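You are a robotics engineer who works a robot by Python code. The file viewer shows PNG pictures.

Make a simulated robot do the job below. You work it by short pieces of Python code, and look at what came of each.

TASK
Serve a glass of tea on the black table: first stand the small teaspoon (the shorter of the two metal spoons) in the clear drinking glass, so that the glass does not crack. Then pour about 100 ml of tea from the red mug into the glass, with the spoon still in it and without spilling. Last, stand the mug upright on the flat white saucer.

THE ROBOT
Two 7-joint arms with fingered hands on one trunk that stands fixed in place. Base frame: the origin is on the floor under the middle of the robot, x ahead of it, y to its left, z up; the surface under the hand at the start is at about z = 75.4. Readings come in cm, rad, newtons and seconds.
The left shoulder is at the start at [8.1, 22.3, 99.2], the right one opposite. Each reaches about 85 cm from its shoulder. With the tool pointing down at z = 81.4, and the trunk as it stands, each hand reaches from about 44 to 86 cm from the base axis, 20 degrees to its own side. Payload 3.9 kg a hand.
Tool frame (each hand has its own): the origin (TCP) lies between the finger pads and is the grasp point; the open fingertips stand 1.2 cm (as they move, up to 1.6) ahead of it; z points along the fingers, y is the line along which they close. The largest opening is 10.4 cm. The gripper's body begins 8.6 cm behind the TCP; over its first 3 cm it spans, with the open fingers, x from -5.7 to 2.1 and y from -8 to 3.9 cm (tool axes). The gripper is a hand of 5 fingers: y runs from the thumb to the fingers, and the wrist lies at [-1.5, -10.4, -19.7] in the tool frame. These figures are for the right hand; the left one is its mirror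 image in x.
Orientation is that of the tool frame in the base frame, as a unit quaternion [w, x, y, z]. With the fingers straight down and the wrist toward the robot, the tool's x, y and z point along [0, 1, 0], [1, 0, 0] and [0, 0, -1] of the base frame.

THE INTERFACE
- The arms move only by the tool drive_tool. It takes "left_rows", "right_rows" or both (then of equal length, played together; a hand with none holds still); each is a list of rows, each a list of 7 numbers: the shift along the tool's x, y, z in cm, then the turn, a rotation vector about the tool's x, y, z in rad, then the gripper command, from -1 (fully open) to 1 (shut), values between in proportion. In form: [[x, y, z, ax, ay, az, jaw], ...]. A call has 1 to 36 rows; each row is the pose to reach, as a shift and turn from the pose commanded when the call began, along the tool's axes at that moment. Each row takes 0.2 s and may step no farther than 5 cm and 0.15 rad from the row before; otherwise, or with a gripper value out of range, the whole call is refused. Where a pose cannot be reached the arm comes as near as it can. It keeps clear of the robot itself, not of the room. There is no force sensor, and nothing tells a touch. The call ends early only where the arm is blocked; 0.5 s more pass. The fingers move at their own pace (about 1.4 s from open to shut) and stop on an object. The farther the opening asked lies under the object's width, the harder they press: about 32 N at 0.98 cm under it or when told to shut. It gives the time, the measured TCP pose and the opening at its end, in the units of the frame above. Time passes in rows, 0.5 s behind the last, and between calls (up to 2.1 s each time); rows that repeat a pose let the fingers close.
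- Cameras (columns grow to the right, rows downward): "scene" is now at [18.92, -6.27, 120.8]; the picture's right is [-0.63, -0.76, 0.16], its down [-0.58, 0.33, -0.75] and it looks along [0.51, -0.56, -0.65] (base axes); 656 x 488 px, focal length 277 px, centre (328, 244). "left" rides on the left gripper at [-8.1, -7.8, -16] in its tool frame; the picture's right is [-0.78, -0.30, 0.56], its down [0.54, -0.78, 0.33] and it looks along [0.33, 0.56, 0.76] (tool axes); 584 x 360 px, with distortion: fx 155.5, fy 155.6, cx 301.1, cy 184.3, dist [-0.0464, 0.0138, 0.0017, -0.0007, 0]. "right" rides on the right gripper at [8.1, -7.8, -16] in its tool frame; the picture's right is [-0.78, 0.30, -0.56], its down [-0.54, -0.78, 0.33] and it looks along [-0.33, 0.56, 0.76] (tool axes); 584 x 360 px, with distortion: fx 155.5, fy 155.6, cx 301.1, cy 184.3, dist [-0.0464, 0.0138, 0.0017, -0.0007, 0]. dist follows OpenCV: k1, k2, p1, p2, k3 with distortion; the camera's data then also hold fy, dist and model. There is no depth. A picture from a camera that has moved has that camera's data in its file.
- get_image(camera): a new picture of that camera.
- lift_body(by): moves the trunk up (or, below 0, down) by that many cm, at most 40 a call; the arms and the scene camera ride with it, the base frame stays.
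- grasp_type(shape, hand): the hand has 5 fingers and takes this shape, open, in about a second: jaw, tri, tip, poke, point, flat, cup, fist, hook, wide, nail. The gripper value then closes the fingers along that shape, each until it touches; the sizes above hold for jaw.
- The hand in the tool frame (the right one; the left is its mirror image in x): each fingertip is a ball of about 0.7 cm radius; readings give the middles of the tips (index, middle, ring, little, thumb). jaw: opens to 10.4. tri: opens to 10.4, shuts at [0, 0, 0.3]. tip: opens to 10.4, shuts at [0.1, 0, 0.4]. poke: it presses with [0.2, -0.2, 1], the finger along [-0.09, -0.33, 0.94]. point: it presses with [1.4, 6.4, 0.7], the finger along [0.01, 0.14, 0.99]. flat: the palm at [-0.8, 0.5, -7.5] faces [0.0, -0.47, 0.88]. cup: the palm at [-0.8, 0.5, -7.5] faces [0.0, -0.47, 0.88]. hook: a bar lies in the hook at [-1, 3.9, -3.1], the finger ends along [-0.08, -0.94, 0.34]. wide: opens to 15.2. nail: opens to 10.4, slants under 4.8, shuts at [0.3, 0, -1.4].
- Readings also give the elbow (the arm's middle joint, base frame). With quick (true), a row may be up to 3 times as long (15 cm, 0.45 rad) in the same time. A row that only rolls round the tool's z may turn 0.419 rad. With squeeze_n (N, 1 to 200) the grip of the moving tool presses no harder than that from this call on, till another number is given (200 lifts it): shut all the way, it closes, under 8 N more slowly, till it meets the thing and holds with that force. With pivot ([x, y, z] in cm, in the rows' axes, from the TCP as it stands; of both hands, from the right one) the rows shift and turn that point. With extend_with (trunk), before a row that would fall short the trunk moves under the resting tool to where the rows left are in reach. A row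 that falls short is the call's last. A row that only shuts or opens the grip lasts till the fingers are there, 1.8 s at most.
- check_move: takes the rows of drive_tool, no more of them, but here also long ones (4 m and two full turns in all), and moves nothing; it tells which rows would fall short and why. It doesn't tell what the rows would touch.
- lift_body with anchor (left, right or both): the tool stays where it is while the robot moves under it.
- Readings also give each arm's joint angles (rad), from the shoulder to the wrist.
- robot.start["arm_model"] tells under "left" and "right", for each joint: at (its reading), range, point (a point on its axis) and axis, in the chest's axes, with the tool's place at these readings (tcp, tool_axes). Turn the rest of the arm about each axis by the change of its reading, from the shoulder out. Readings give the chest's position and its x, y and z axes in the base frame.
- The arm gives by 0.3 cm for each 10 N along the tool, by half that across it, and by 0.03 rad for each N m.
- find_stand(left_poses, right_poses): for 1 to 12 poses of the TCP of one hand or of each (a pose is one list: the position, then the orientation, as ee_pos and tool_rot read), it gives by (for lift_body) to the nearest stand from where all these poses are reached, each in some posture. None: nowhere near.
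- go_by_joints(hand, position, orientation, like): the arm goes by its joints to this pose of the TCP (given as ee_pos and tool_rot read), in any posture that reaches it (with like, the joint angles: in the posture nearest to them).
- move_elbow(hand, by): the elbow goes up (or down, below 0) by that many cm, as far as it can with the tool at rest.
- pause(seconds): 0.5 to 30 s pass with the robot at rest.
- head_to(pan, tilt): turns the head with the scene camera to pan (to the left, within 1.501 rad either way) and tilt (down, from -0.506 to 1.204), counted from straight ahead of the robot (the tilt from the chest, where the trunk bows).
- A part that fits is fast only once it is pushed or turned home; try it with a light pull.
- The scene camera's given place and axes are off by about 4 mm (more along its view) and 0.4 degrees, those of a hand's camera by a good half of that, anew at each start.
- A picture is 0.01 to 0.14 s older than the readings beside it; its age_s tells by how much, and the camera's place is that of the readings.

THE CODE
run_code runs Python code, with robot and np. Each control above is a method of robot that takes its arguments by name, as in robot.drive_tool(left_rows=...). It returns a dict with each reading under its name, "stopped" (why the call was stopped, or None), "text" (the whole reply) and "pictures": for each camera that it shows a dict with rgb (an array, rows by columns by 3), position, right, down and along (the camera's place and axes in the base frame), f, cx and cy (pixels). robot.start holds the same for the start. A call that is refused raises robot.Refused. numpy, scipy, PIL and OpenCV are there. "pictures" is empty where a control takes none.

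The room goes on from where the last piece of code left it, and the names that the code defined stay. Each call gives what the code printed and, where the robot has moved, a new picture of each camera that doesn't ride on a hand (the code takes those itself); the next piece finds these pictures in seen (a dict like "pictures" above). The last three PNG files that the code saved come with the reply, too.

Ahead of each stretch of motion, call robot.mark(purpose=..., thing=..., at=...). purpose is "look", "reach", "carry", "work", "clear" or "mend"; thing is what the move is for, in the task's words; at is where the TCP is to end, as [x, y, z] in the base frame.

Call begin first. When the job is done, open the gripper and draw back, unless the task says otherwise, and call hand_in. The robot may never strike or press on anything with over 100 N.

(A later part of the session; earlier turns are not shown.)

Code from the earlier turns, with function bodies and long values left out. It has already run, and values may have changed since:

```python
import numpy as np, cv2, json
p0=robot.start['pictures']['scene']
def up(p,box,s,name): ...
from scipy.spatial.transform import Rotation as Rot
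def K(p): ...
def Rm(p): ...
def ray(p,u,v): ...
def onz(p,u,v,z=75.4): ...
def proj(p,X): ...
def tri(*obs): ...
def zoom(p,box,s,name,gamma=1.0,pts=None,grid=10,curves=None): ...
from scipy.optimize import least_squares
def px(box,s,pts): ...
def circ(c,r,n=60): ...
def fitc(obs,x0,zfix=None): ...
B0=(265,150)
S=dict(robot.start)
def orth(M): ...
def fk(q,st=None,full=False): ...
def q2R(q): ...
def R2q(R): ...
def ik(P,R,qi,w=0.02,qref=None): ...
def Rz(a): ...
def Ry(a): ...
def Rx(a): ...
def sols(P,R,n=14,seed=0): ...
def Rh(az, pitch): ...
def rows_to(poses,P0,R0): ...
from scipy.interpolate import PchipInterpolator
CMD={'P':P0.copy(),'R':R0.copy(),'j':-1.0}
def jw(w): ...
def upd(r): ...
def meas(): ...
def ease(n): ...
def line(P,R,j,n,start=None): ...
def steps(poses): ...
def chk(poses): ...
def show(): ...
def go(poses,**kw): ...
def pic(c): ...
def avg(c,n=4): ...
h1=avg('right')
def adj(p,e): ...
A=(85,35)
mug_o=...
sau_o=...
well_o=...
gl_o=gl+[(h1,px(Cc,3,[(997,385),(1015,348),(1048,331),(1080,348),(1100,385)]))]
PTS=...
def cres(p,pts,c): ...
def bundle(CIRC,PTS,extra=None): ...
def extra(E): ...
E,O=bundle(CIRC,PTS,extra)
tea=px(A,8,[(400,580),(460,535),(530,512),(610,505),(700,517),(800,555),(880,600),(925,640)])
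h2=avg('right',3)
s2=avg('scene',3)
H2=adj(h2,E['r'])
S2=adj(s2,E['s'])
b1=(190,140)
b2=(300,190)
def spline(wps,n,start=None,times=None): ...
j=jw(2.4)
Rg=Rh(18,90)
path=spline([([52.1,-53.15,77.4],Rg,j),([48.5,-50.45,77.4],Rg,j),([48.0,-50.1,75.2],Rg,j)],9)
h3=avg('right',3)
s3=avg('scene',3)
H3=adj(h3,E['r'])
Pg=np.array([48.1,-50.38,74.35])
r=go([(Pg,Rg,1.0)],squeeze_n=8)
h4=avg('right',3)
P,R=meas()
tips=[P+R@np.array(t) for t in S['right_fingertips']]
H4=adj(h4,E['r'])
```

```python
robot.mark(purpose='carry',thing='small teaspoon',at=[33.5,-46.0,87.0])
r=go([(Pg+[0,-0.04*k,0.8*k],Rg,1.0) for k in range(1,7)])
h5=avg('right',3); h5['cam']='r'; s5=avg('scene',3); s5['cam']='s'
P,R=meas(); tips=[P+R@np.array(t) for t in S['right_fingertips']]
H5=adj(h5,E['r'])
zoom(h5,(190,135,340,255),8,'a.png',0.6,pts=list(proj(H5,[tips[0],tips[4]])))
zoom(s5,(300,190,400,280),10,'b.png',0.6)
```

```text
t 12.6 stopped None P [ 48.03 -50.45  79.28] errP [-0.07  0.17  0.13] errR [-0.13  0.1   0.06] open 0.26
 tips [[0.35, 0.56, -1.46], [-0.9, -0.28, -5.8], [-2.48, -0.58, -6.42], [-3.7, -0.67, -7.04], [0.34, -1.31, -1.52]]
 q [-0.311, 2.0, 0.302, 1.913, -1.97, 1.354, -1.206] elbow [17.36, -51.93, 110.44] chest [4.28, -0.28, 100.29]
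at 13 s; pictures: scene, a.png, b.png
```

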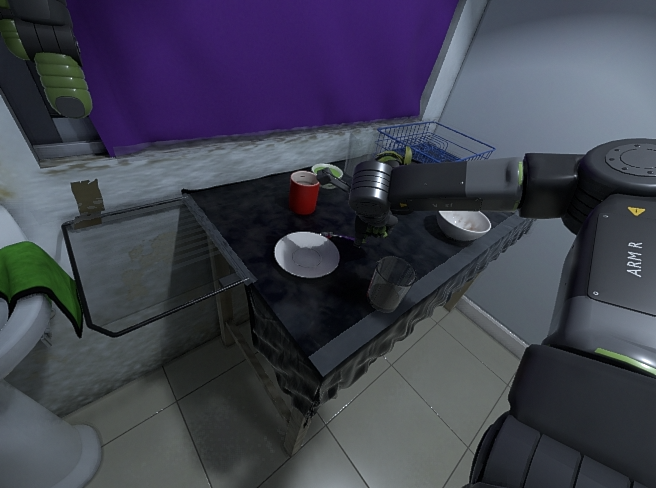

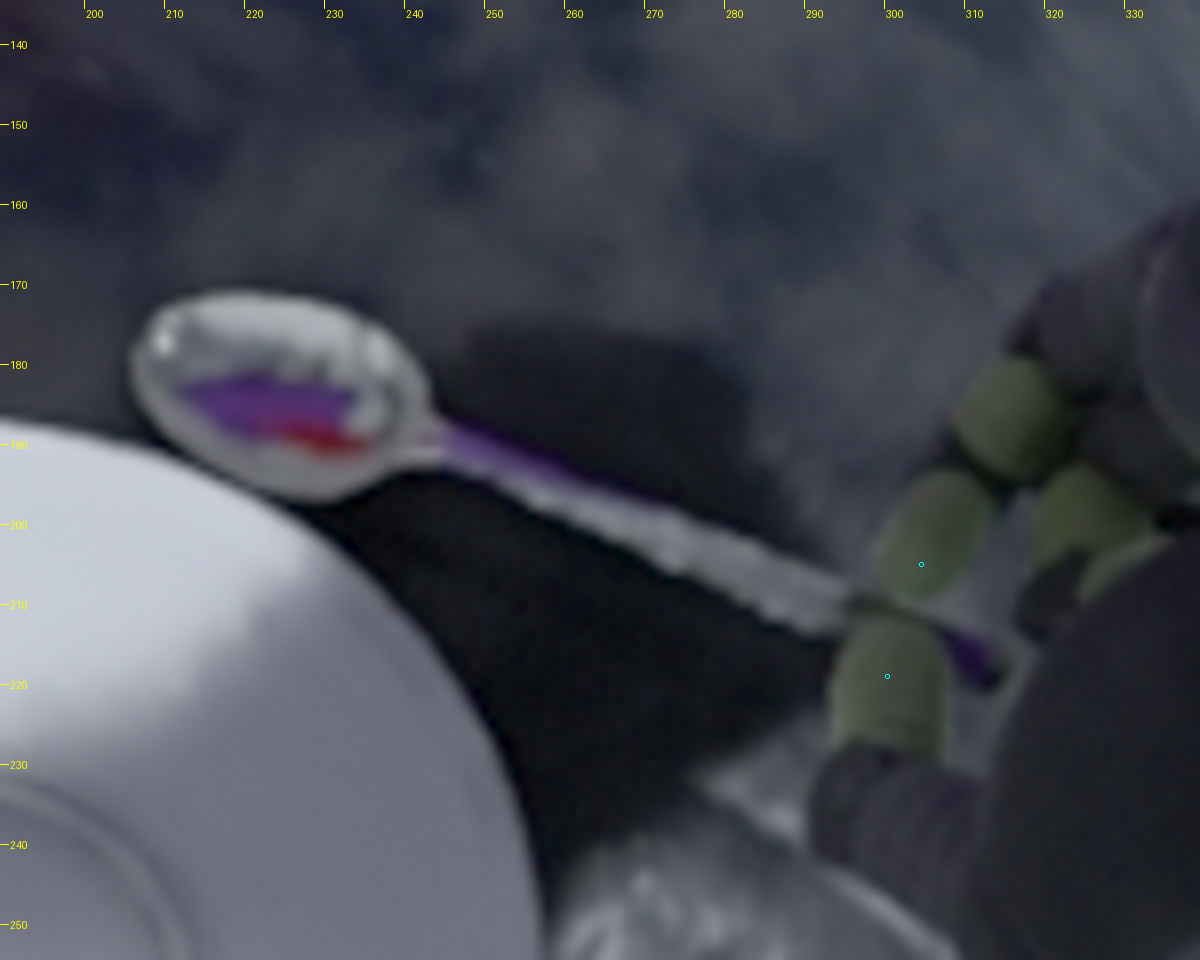

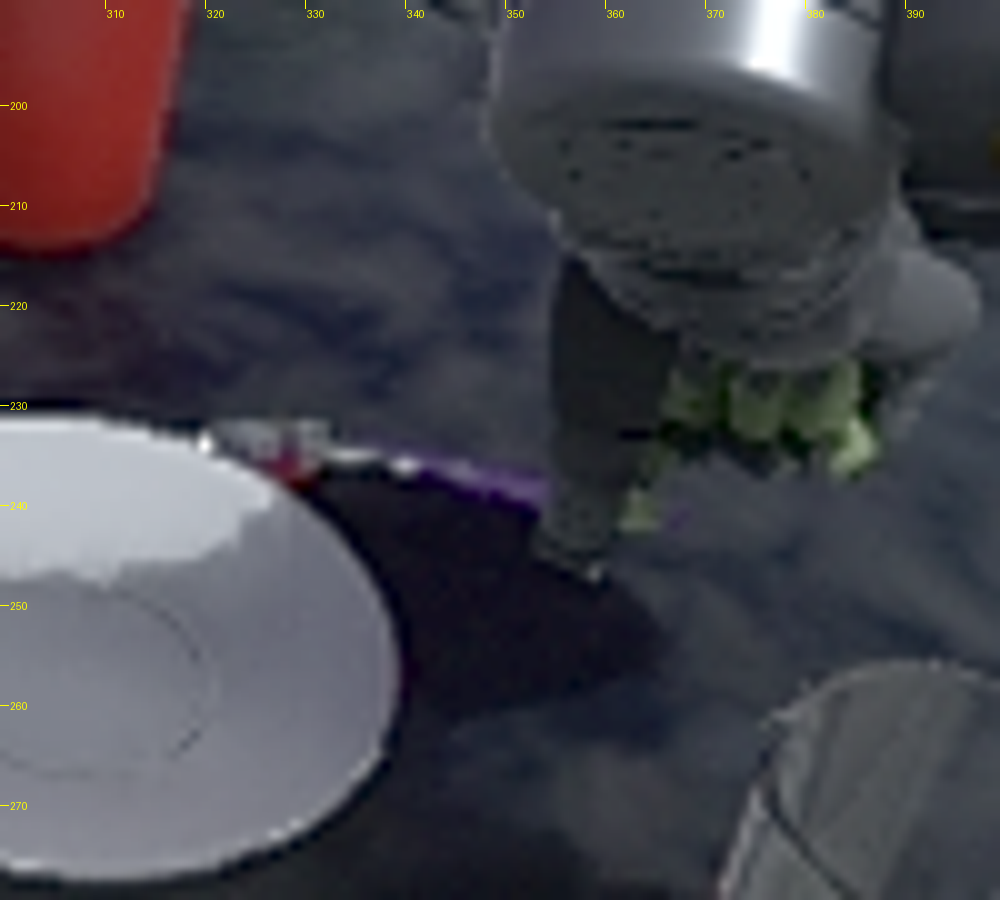

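```python
path=spline([([50.2,-50.2,84.0],Rg,1.0),([51.0,-50.0,90.5],Rg,1.0)],9)
r=go(path)
h6=avg('right',3); h6['cam']='r'; s6=avg('scene',3); s6['cam']='s'
P,R=meas(); tips=[P+R@np.array(t) for t in S['right_fingertips']]
H6=adj(h6,E['r']);S6=adj(s6,E['s'])
zoom(h6,(190,150,340,270),8,'a.png',0.6,pts=list(proj(H6,[tips[0],tips[4]])))
zoom(s6,(300,170,400,270),10,'b.png',0.6)
zoom(h6,(0,0,584,360),2,'c.png',0.7,grid=50)
```

```text
t 14.9 stopped None P [ 51.   -49.89  90.72] errP [0.   0.11 0.22] errR [-0.13  0.1   0.06] open 0.02
 tips [[0.45, 0.29, -1.39], [-0.79, -0.26, -5.9], [-2.47, -0.41, -6.6], [-3.7, -0.67, -7.04], [0.33, -0.75, -1.53]]
 q [-0.187, 2.136, 0.412, 1.754, -1.737, 1.473, -1.414] elbow [17.73, -49.54, 114.88] chest [4.48, -0.18, 100.17]
at 15 s; pictures: scene, a.png, b.png, c.png
```

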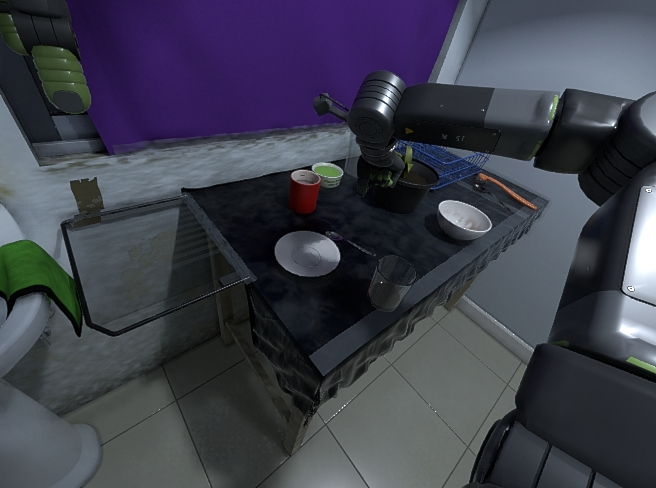

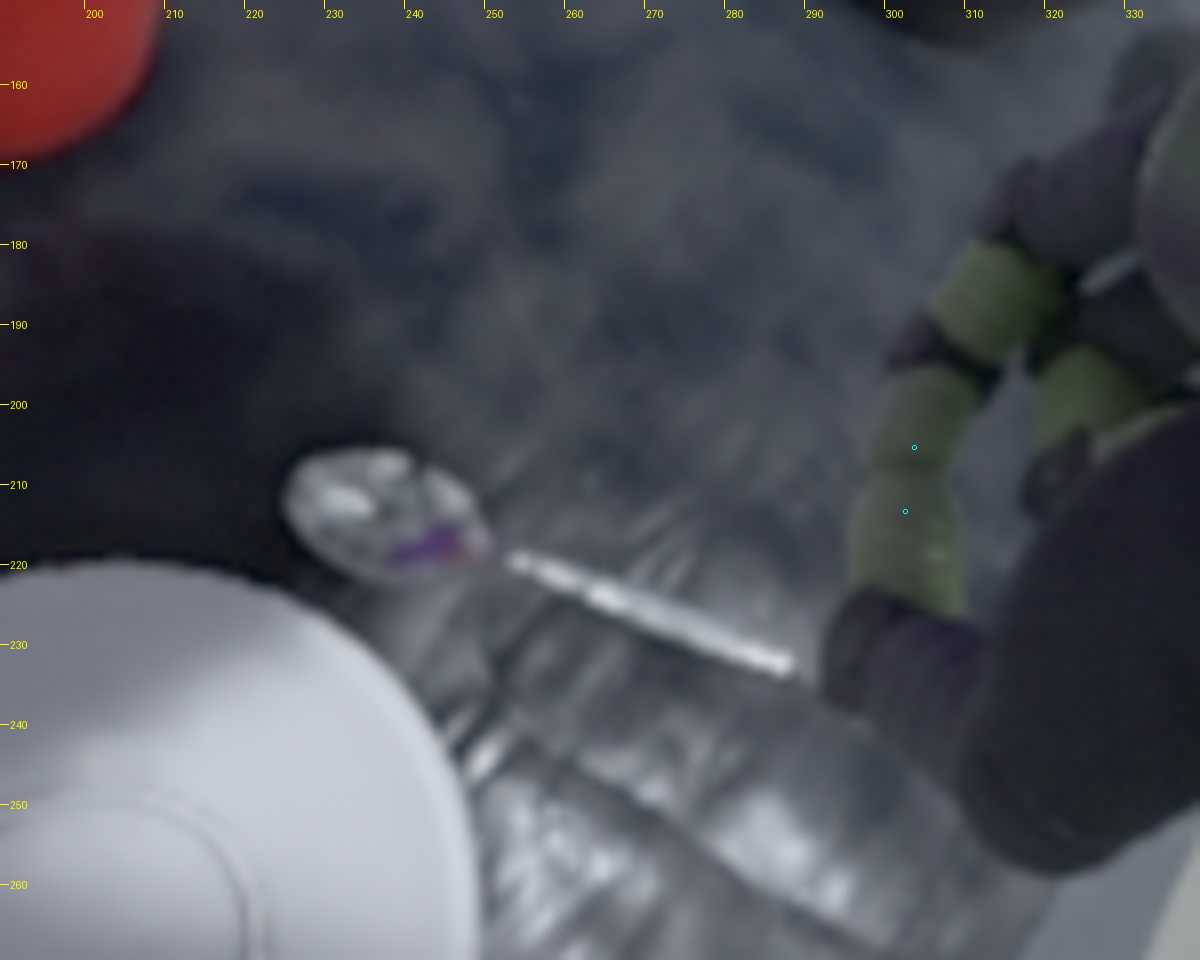

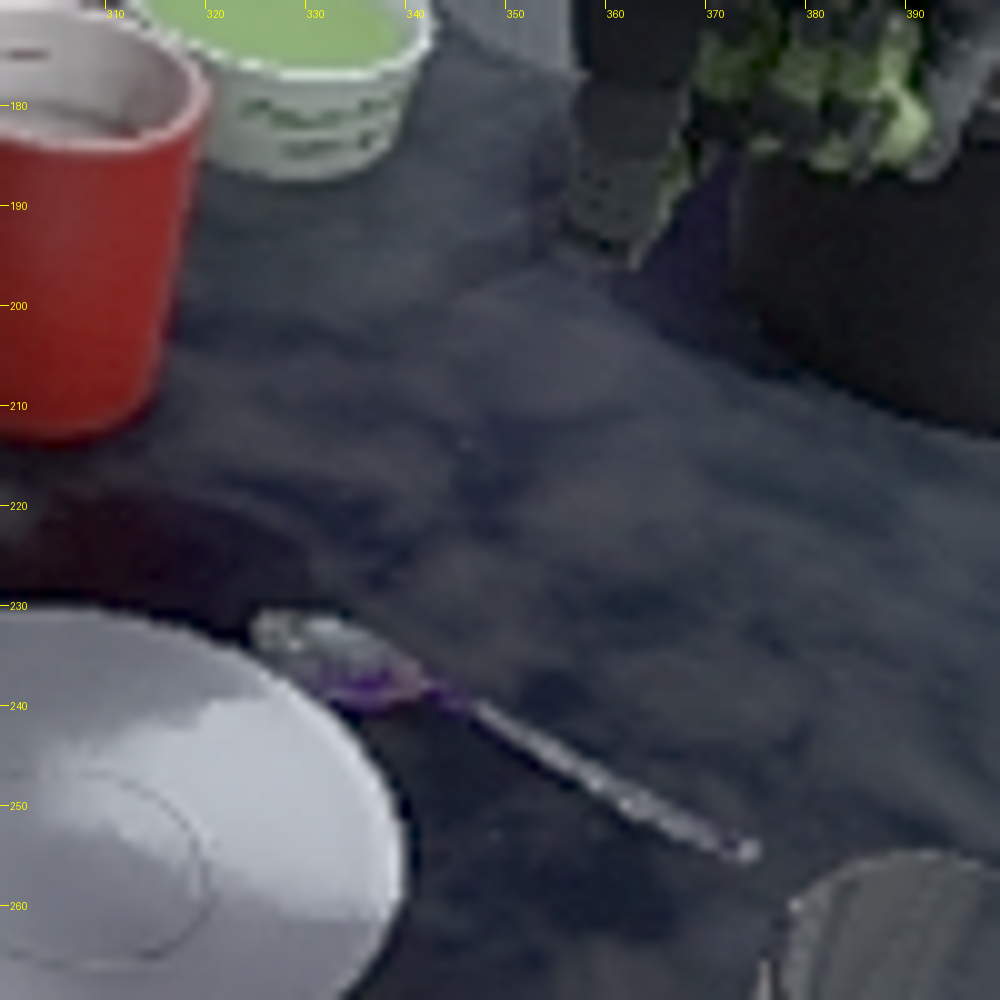

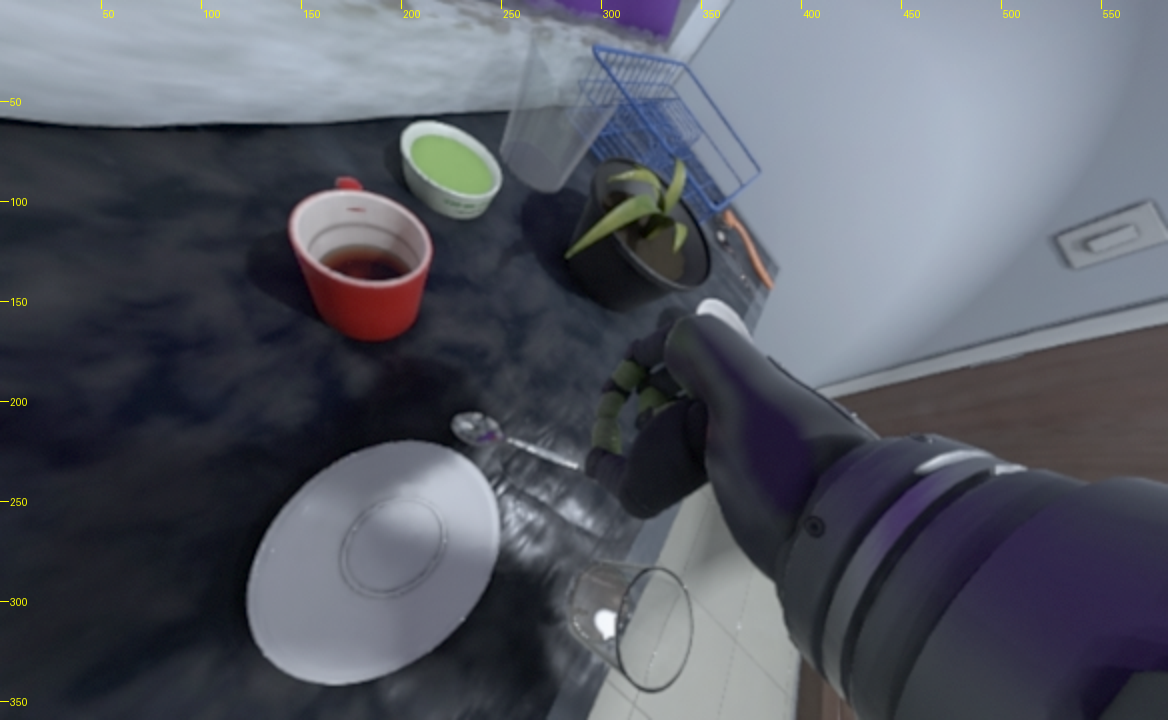

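```python
b1=(190,150);b2=(300,170)
print('tip',tri((H6,*px(b1,8,[(286,488)])[0]),(S6,*px(b2,10,[(252,626)])[0])))
print('neck',tri((H6,*px(b1,8,[(492,552)])[0]),(S6,*px(b2,10,[(425,686)])[0])))
print('end',tri((H6,*px(b1,8,[(812,673)])[0]),(S6,*px(b2,10,[(760,855)])[0])))
print('end scene',onz(S6,*px(b2,10,[(760,855)])[0],75.7),'tip hand',onz(H6,*px(b1,8,[(286,488)])[0],76.1))
for z in (75.6,76.0,76.4): print(z,[onz(H6,*uv,z)[:2] for uv in px(b1,8,[(520,561),(600,595),(690,630),(780,662)])])
zoom(h6,(130,75,230,180),10,'a.png',0.8)
zoom(h6,(270,265,360,355),12,'b.png',0.8)
zoom(h3,(315,270,420,360),11,'c.png',0.8)
```

```text
tip (array([ 57.65, -47.29,  76.28]), [0.04, 0.04])
neck (array([ 53.33, -49.49,  76.61]), [0.0, 0.0])
end (array([ 44.75, -53.49,  76.03]), [0.14, 0.14])
end scene [ 44.96 -53.66  75.7 ] tip hand [ 57.68 -47.3   76.1 ]
75.6 [array([ 52.57, -50.17]), array([ 50.46, -51.04]), array([ 48.01, -52.13]), array([ 45.45, -53.35])]
76.0 [array([ 52.62, -50.03]), array([ 50.54, -50.89]), array([ 48.12, -51.97]), array([ 45.59, -53.17])]
76.4 [array([ 52.67, -49.9 ]), array([ 50.61, -50.75]), array([ 48.23, -51.81]), array([ 45.73, -53.  ])]
at 15 s; pictures: a.png, b.png, c.png
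```

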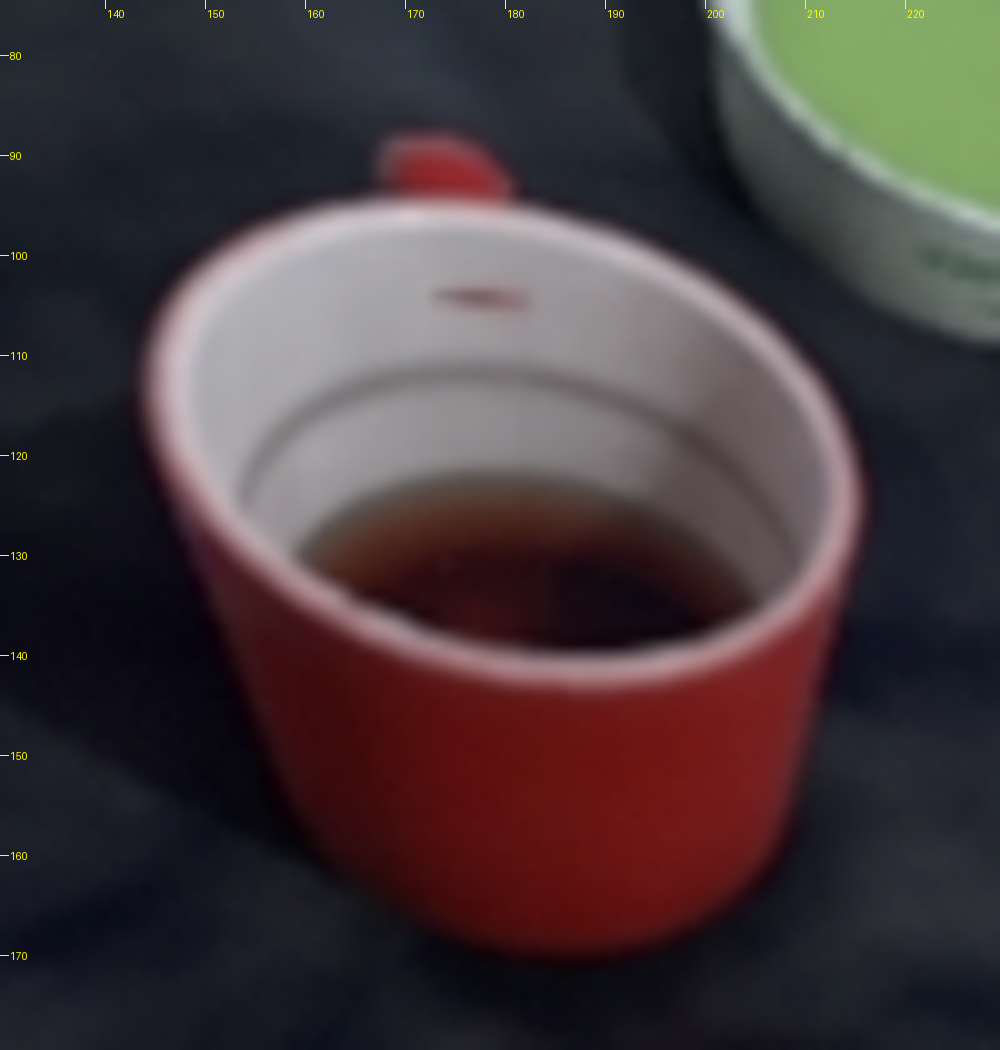

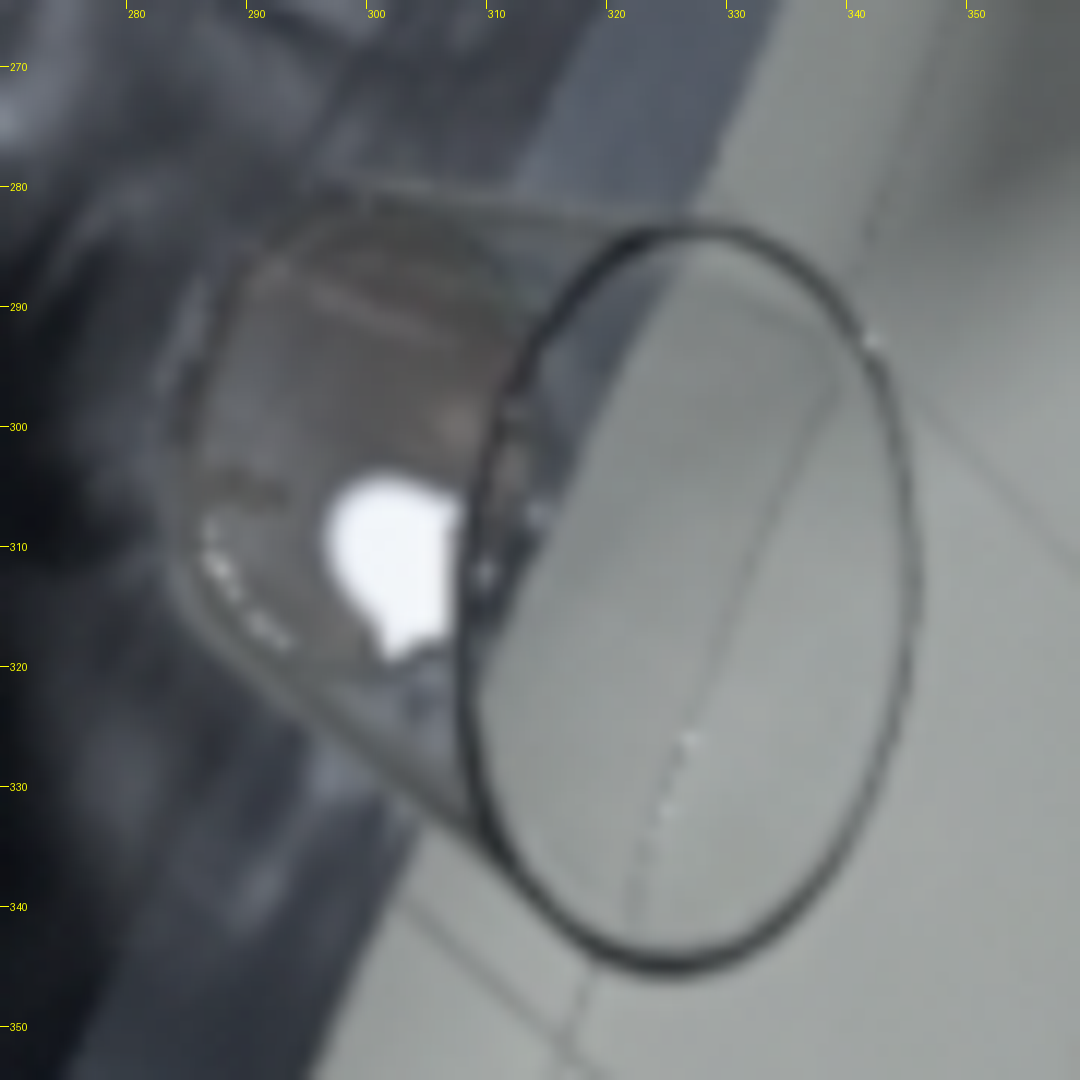

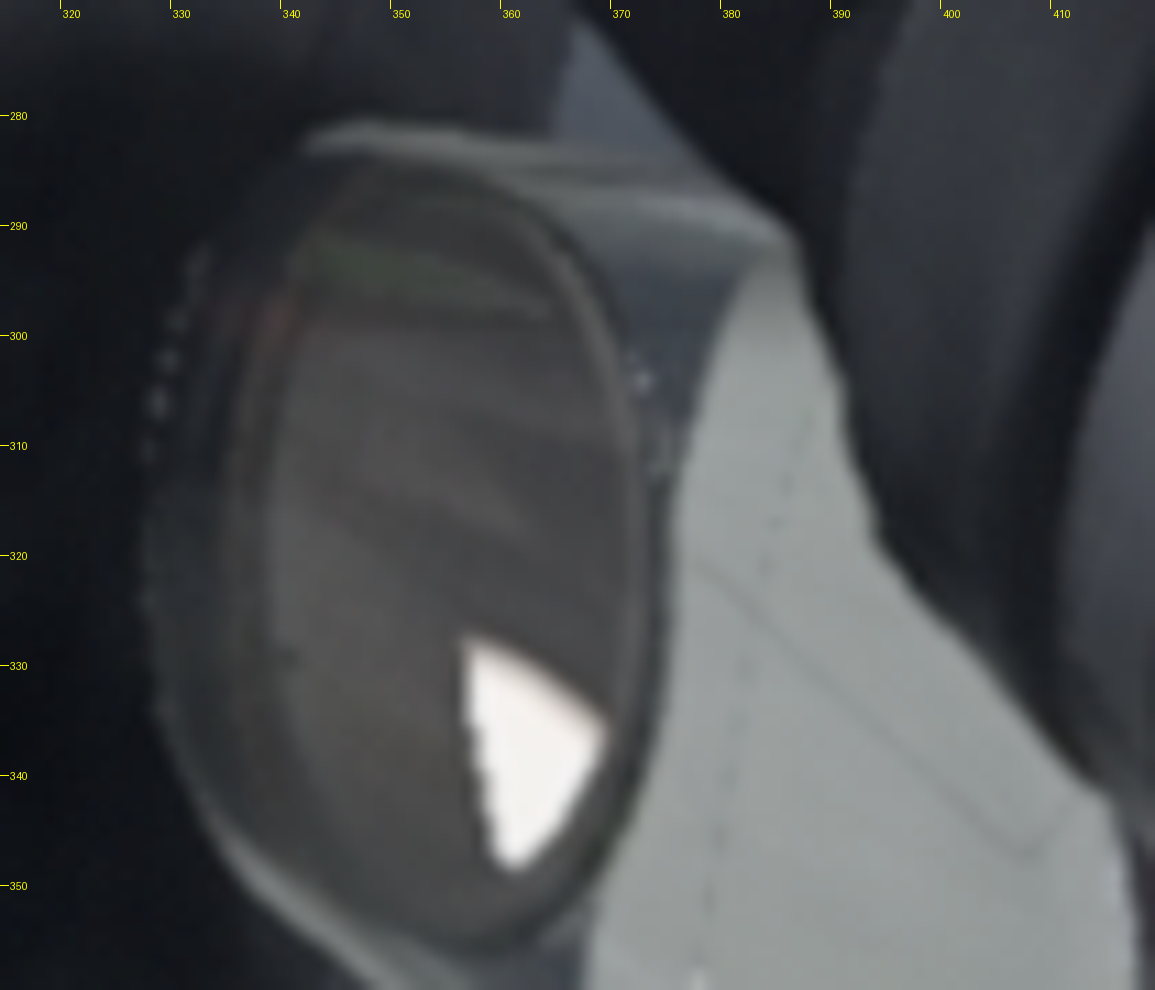

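```python
g6=px((270,265),12,[(700,231),(630,243),(540,335),(490,450),(466,620),(478,800),(530,890),(600,950),(670,966),(770,930),(860,820),(905,680),(915,570),(900,440),(850,315),(780,253)])
m6=px((130,75),10,[(143,390),(170,300),(250,232),(350,200),(520,203),(640,240),(750,310),(830,400),(863,495),(830,590),(740,660),(590,690),(440,673),(300,610),(190,510)])
mi6=px((130,75),10,[(190,390),(215,310),(290,252),(420,230),(520,235),(640,272),(740,340),(805,420),(828,495),(800,575),(720,630),(590,655),(440,635),(300,565),(215,475)])
mi1=px(A,8,[(157,290),(190,215),(270,165),(400,143),(550,157),(750,215),(900,300),(1000,410),(1032,510),(990,610),(880,665),(750,678),(600,660),(400,580),(260,475),(185,380)])
t6=px((130,75),10,[(296,558),(340,520),(410,487),(510,470),(600,485),(690,535),(760,600)])
st6=px((130,75),10,[(240,505),(270,440),(350,392),(470,373),(600,395),(700,445),(800,555)])
st1=px(A,8,[(293,505),(320,440),(420,388),(540,370),(700,392),(850,455),(985,600)])
fl3=px((315,270),11,[(400,165),(480,180),(570,260),(625,390),(650,540),(635,720),(580,870),(480,955),(370,915),(280,790),(235,620),(230,450),(270,290),(330,195)])
fl0=px(B0,7,[(733,1000),(760,950),(820,926),(890,945),(930,990),(938,1035),(910,1090),(850,1108),(780,1085),(742,1045)])
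bt3=px((315,270),11,[(200,260),(160,400),(143,560),(160,710),(215,845)])
bt0=px(B0,7,[(745,1090),(800,1125),(850,1135),(895,1125)])
CIRC={'mug':(mug_o+[(h6,m6)],[71.2,-49.9,84.8,4.1]),'mugin':([(h1,mi1),(h6,mi6)],[71.2,-49.9,85,3.7]),
 'tea':([(h1,tea),(h6,t6)],[71.2,-49.9,79.3,3.5]),'stain':([(h1,st1),(h6,st6)],[71.2,-49.9,81.5,3.6]),
 'sau':(sau_o,[53.2,-38.3,77.3,7.6]),'well':(well_o,[53.3,-38.3,75.9,3.4]),'gl':(gl_o+[(h6,g6)],[35,-45.2,84.4,3.9]),
 'glfloor':([(h3,fl3),(p0,fl0)],[35,-45.2,76.2,3.1]),'glbot':([(h3,bt3),(p0,bt0)],[35,-45.2,75.5,3.2])}
PTS['mark'][0].append((h6,*px((130,75),10,[(482,298)])[0]))
PTS['leaf'][0].append((h6,283,129.3)); PTS['leaf'][0].append((h2,335.5,65))
def bundle(CIRC,PTS,extra=None,tie=()):
    names=list(CIRC)
    x0=np.r_[np.zeros(18),np.concatenate([v[1] for v in CIRC.values()]),np.concatenate([v[1] for v in PTS.values()])]
    sig=np.r_[.3,.3,.5,.3,.3,.3,[.18,.18,.25,.2,.2,.2]*2]
    def res(x):
        E={'s':x[:6],'r':x[6:12],'l':x[12:18]}; out=list(x[:18]/sig); k=18
        for n,(obs,_) in CIRC.items():
            for p,pts in obs: out+=[v/0.8 for v in cres(adj(p,E[p['cam']]),np.array(pts),x[k:k+4])]
            k+=4
        for n,(obs,_) in PTS.items():
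            for p,u,v in obs: out+=list((proj(adj(p,E[p['cam']]),x[k:k+3])[0]-[u,v])/0.8)
            k+=3
        for a,b in tie:
            i=18+4*names.index(a);j=18+4*names.index(b); out+=list((x[i:i+2]-x[j:j+2])/0.02)
        if extra: out+=extra(E)
        return np.array(out)
    s=least_squares(res,x0,loss='soft_l1',max_nfev=40); x=s.x; k=18; o={}
    for n in CIRC: o[n]=x[k:k+4];k+=4
    for n in PTS: o[n]=x[k:k+3];k+=3
    print('rms',np.std(s.fun)); return {'s':x[:6],'r':x[6:12],'l':x[12:18]},o
E,O=bundle(CIRC,PTS,extra,tie=[('mug','mugin'),('mug','tea'),('mug','stain'),('gl','glfloor'),('gl','glbot')]); print(E)
for k,v in O.items(): print(k,v)
H6=adj(h6,E['r']);S6=adj(s6,E['s'])
print('tip',tri((H6,*px(b1,8,[(286,488)])[0]),(S6,*px(b2,10,[(252,626)])[0])))
print('end',tri((H6,*px(b1,8,[(812,673)])[0]),(S6,*px(b2,10,[(760,855)])[0])))
print([onz(H6,*uv,76)[:2] for uv in px(b1,8,[(520,561),(600,595),(690,630),(780,662)])])
```

```text
rms 0.703807108184466
{'s': array([ 0.2 , -0.23,  0.16,  0.21, -0.1 ,  0.08]), 'r': array([-0.04, -0.09, -0.73,  0.13,  0.17, -0.19]), 'l': array([-0.06, -0.16, -0.04, -0.08, -0.  ,  0.2 ])}
mug [ 70.94 -49.55  85.14   4.03]
mugin [ 70.94 -49.55  85.08   3.59]
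tea [ 70.94 -49.55  79.95   3.36]
stain [ 70.94 -49.55  82.11   3.57]
sau [ 53.29 -38.25  77.54   7.58]
well [ 53.36 -38.24  76.15   3.4 ]
gl [ 35.13 -45.16  84.61   3.91]
glfloor [ 35.13 -45.17  76.77   3.34]
glbot [ 35.13 -45.16  75.84   3.63]
end [ 50.71 -53.84  75.91]
tip [ 64.14 -49.33  76.53]
neck [ 59.77 -51.02  76.67]
mark [ 73.96 -50.84  84.  ]
leaf [ 62.35 -62.12  86.04]
tip (array([ 57.75, -47.22,  76.53]), [0.03, 0.03])
end (array([ 44.88, -53.45,  76.21]), [0.16, 0.16])
[array([ 52.71, -50.06]), array([ 50.61, -50.93]), array([ 48.18, -52.02]), array([ 45.64, -53.24])]
at 15 s; pictures: none, as the robot has not moved
```

```python
robot.mark(purpose='mend',thing='small teaspoon',at=[49.3,-51.45,76.6])
r=robot.grasp_type(shape='tri',hand='right'); upd(r); CMD['j']=-1.0; show()
Rg=Rh(25.5,90); j=jw(2.4)
path=spline([([49.7,-51.2,82.0],Rg,j),([49.35,-51.5,77.4],Rg,j)],10)
r=go(path,squeeze_n=18)
h7=avg('right',3); h7['cam']='r'; s7=avg('scene',3); s7['cam']='s'
P,R=meas(); tips=[P+R@np.array(t) for t in S['right_fingertips']]; print(np.array(tips))
H7=adj(h7,E['r']);S7=adj(s7,E['s'])
zoom(h7,(200,145,350,265),8,'a.png',0.6,pts=list(proj(H7,[tips[0],tips[1],tips[4],[57.7,-47.3,76.2],[44.85,-53.55,75.7],[P[0],P[1],76.05]])))
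zoom(s7,(300,190,400,280),10,'b.png',0.6)
```

```text
t 15.8 stopped None P [ 51.01 -49.89  90.68] errP [0.01 0.11 0.18] errR [-0.13  0.1   0.06] open 9.5
 tips [[0.79, 5.5, 0.41], [-0.98, 5.44, 0.37], [-2.45, -0.64, -5.92], [-3.72, -0.67, -6.51], [0.11, -5.53, 0.36]]
 q [-0.187, 2.136, 0.414, 1.754, -1.737, 1.473, -1.412] elbow [17.73, -49.54, 114.88] chest [4.49, -0.18, 100.16]
t 18.5 stopped None P [ 49.22 -51.35  77.52] errP [-0.13  0.15  0.12] errR [0.06 0.25 0.15] open 2.34
 tips [[0.78, 1.94, 0.43], [-0.9, 1.97, 0.39], [-2.5, -0.7, -5.53], [-3.58, -0.73, -6.22], [-0.05, -2.05, 0.28]]
 q [-0.339, 1.969, 0.288, 1.878, -2.028, 1.241, -1.33] elbow [16.96, -52.22, 109.15] chest [4.36, -0.26, 100.23]
[[ 50.76 -52.76  77.08]
 [ 49.26 -53.52  77.13]
 [ 46.69 -51.81  83.06]
 [ 45.7  -52.25  83.75]
 [ 48.29 -49.52  77.25]]
at 19 s; pictures: scene, a.png, b.png
```

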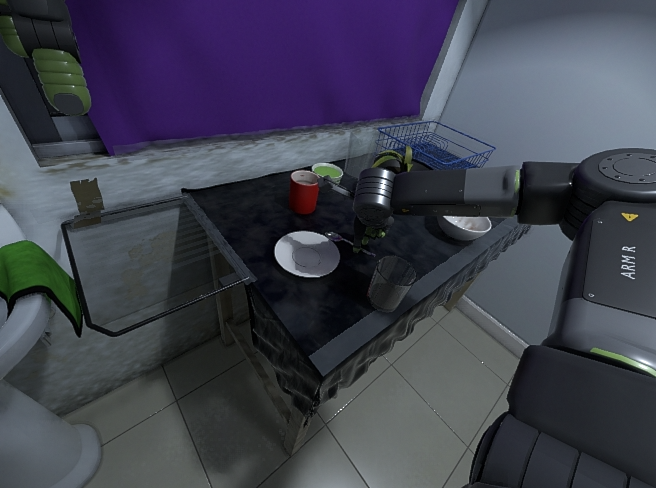

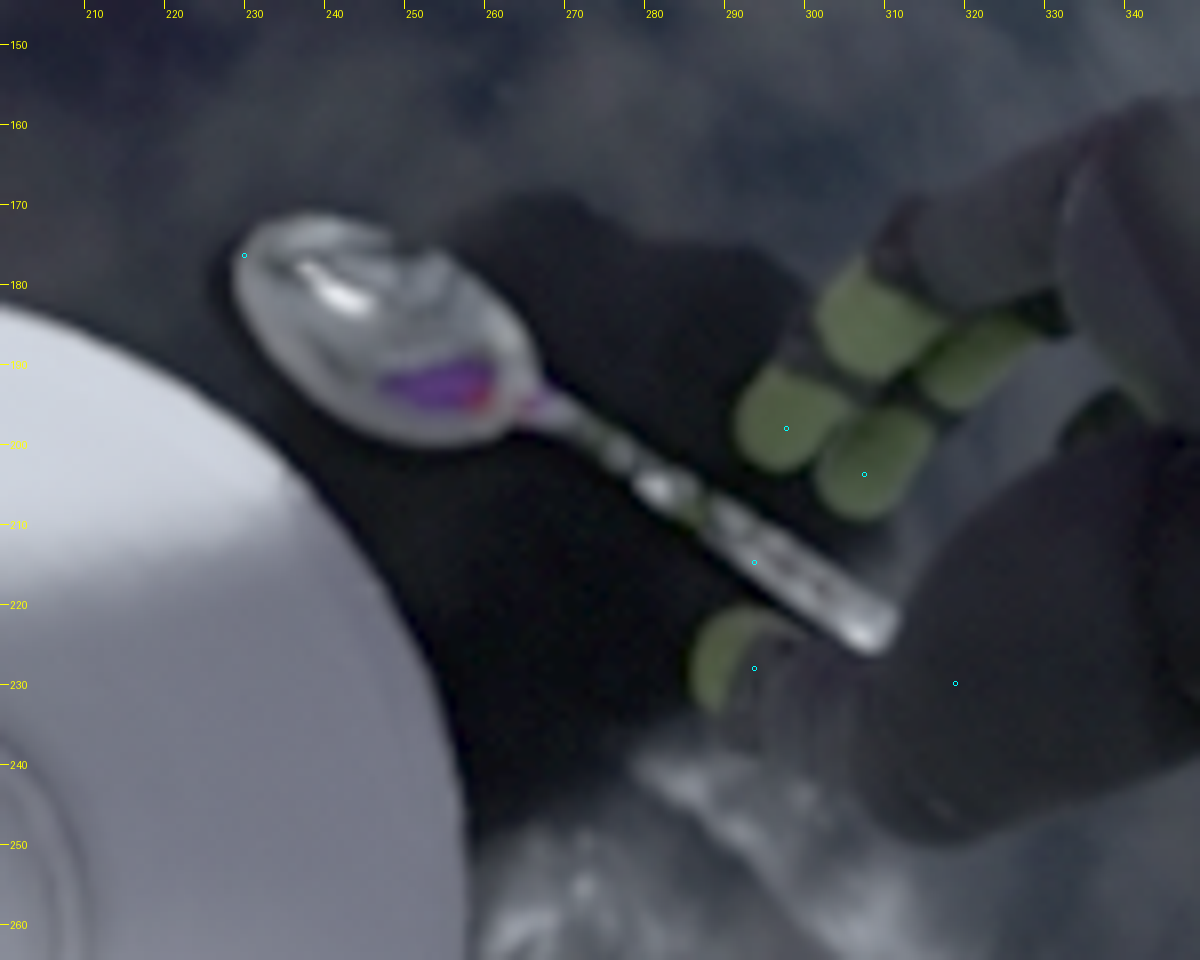

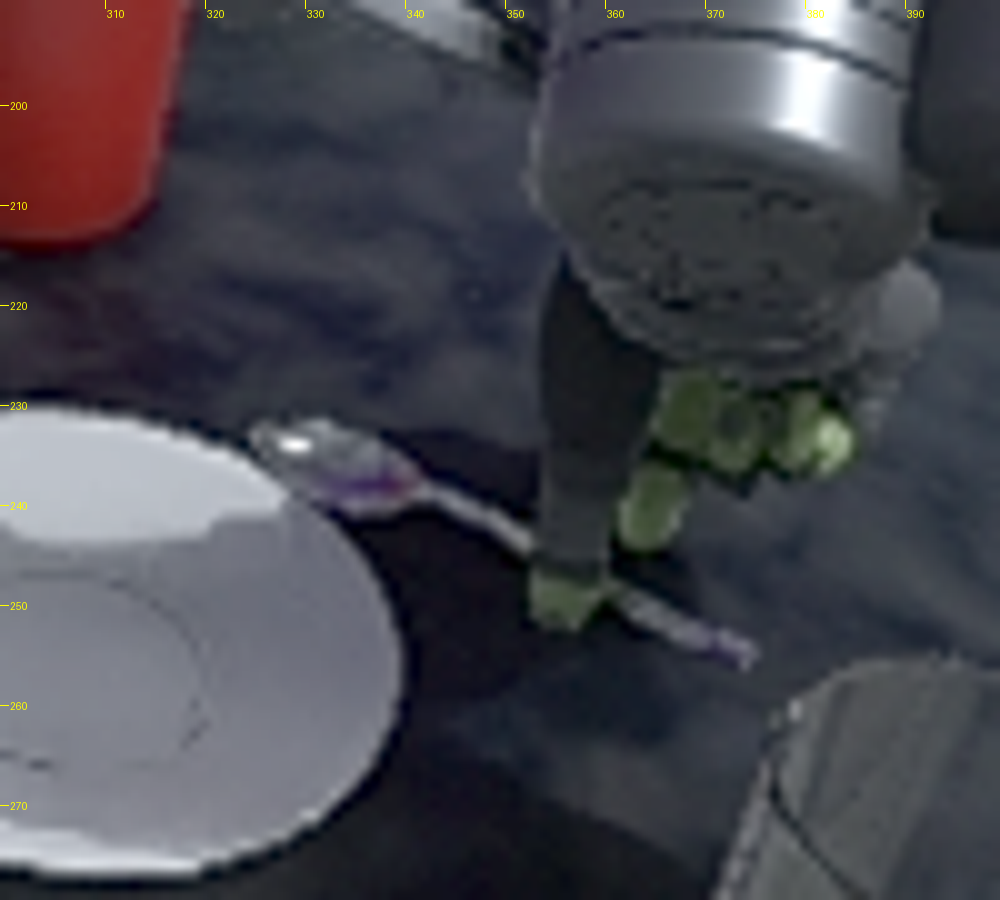

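```python
Pg=np.array([49.45,-51.6,76.38])
r=go(line(Pg,Rg,j,3))
r=go([(Pg,Rg,1.0)],squeeze_n=18)
h8=avg('right',2); h8['cam']='r'
P,R=meas(); tips=[P+R@np.array(t) for t in S['right_fingertips']]
zoom(h8,(200,145,350,265),8,'a.png',0.6,pts=list(proj(adj(h8,E['r']),[tips[0],tips[1],tips[4]])))
if 0.1<S['right_opening']<1.4:
    robot.mark(purpose='carry',thing='small teaspoon',at=[33.5,-46.0,86.0])
    r=go([(Pg+[0,0,0.8*k],Rg,1.0) for k in range(1,6)])
    h9=avg('right',3); h9['cam']='r'; s9=avg('scene',3); s9['cam']='s'
    P,R=meas(); tips=[P+R@np.array(t) for t in S['right_fingertips']]
    H9=adj(h9,E['r']);S9=adj(s9,E['s'])
    zoom(h9,(200,145,350,265),8,'b.png',0.6,pts=list(proj(H9,[tips[0],tips[1],tips[4]])))
    zoom(s9,(300,190,400,280),10,'c.png',0.6)
```

```text
t 19.5 stopped None P [ 49.28 -51.61  76.7 ] errP [-0.17 -0.01  0.32] errR [0.06 0.25 0.15] open 2.31
 tips [[0.78, 1.94, 0.43], [-0.9, 1.97, 0.39], [-2.5, -0.7, -5.53], [-3.58, -0.73, -6.22], [-0.05, -2.05, 0.28]]
 q [-0.374, 1.976, 0.29, 1.864, -2.039, 1.213, -1.312] elbow [17.31, -52.4, 108.9] chest [4.33, -0.24, 100.24]
t 20.3 stopped None P [ 49.41 -51.55  76.67] errP [-0.04  0.05  0.29] errR [-0.    0.    0.15] open 0.52
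 tips [[0.98, 0.92, 0.39], [-0.93, 1.03, 0.45], [-2.5, -0.7, -5.53], [-3.58, -0.73, -6.22], [-0.08, -1.22, 0.39]]
 q [-0.372, 1.974, 0.29, 1.868, -2.044, 1.213, -1.309] elbow [17.31, -52.4, 108.9] chest [4.32, -0.22, 100.24]
t 21.9 stopped None P [ 49.42 -51.43  80.56] errP [-0.03  0.17  0.18] errR [-0.11 -0.03  0.15] open 0.0
 tips [[0.84, 0.42, 0.36], [-0.9, 0.43, 0.22], [-2.55, -0.66, -6.36], [-3.66, -0.59, -7.01], [-0.08, -0.11, 0.03]]
 q [-0.291, 1.955, 0.326, 1.869, -1.995, 1.302, -1.391] elbow [16.17, -52.82, 109.68] chest [4.32, -0.33, 100.33]
at 22 s; pictures: scene, a.png, b.png, c.png
```

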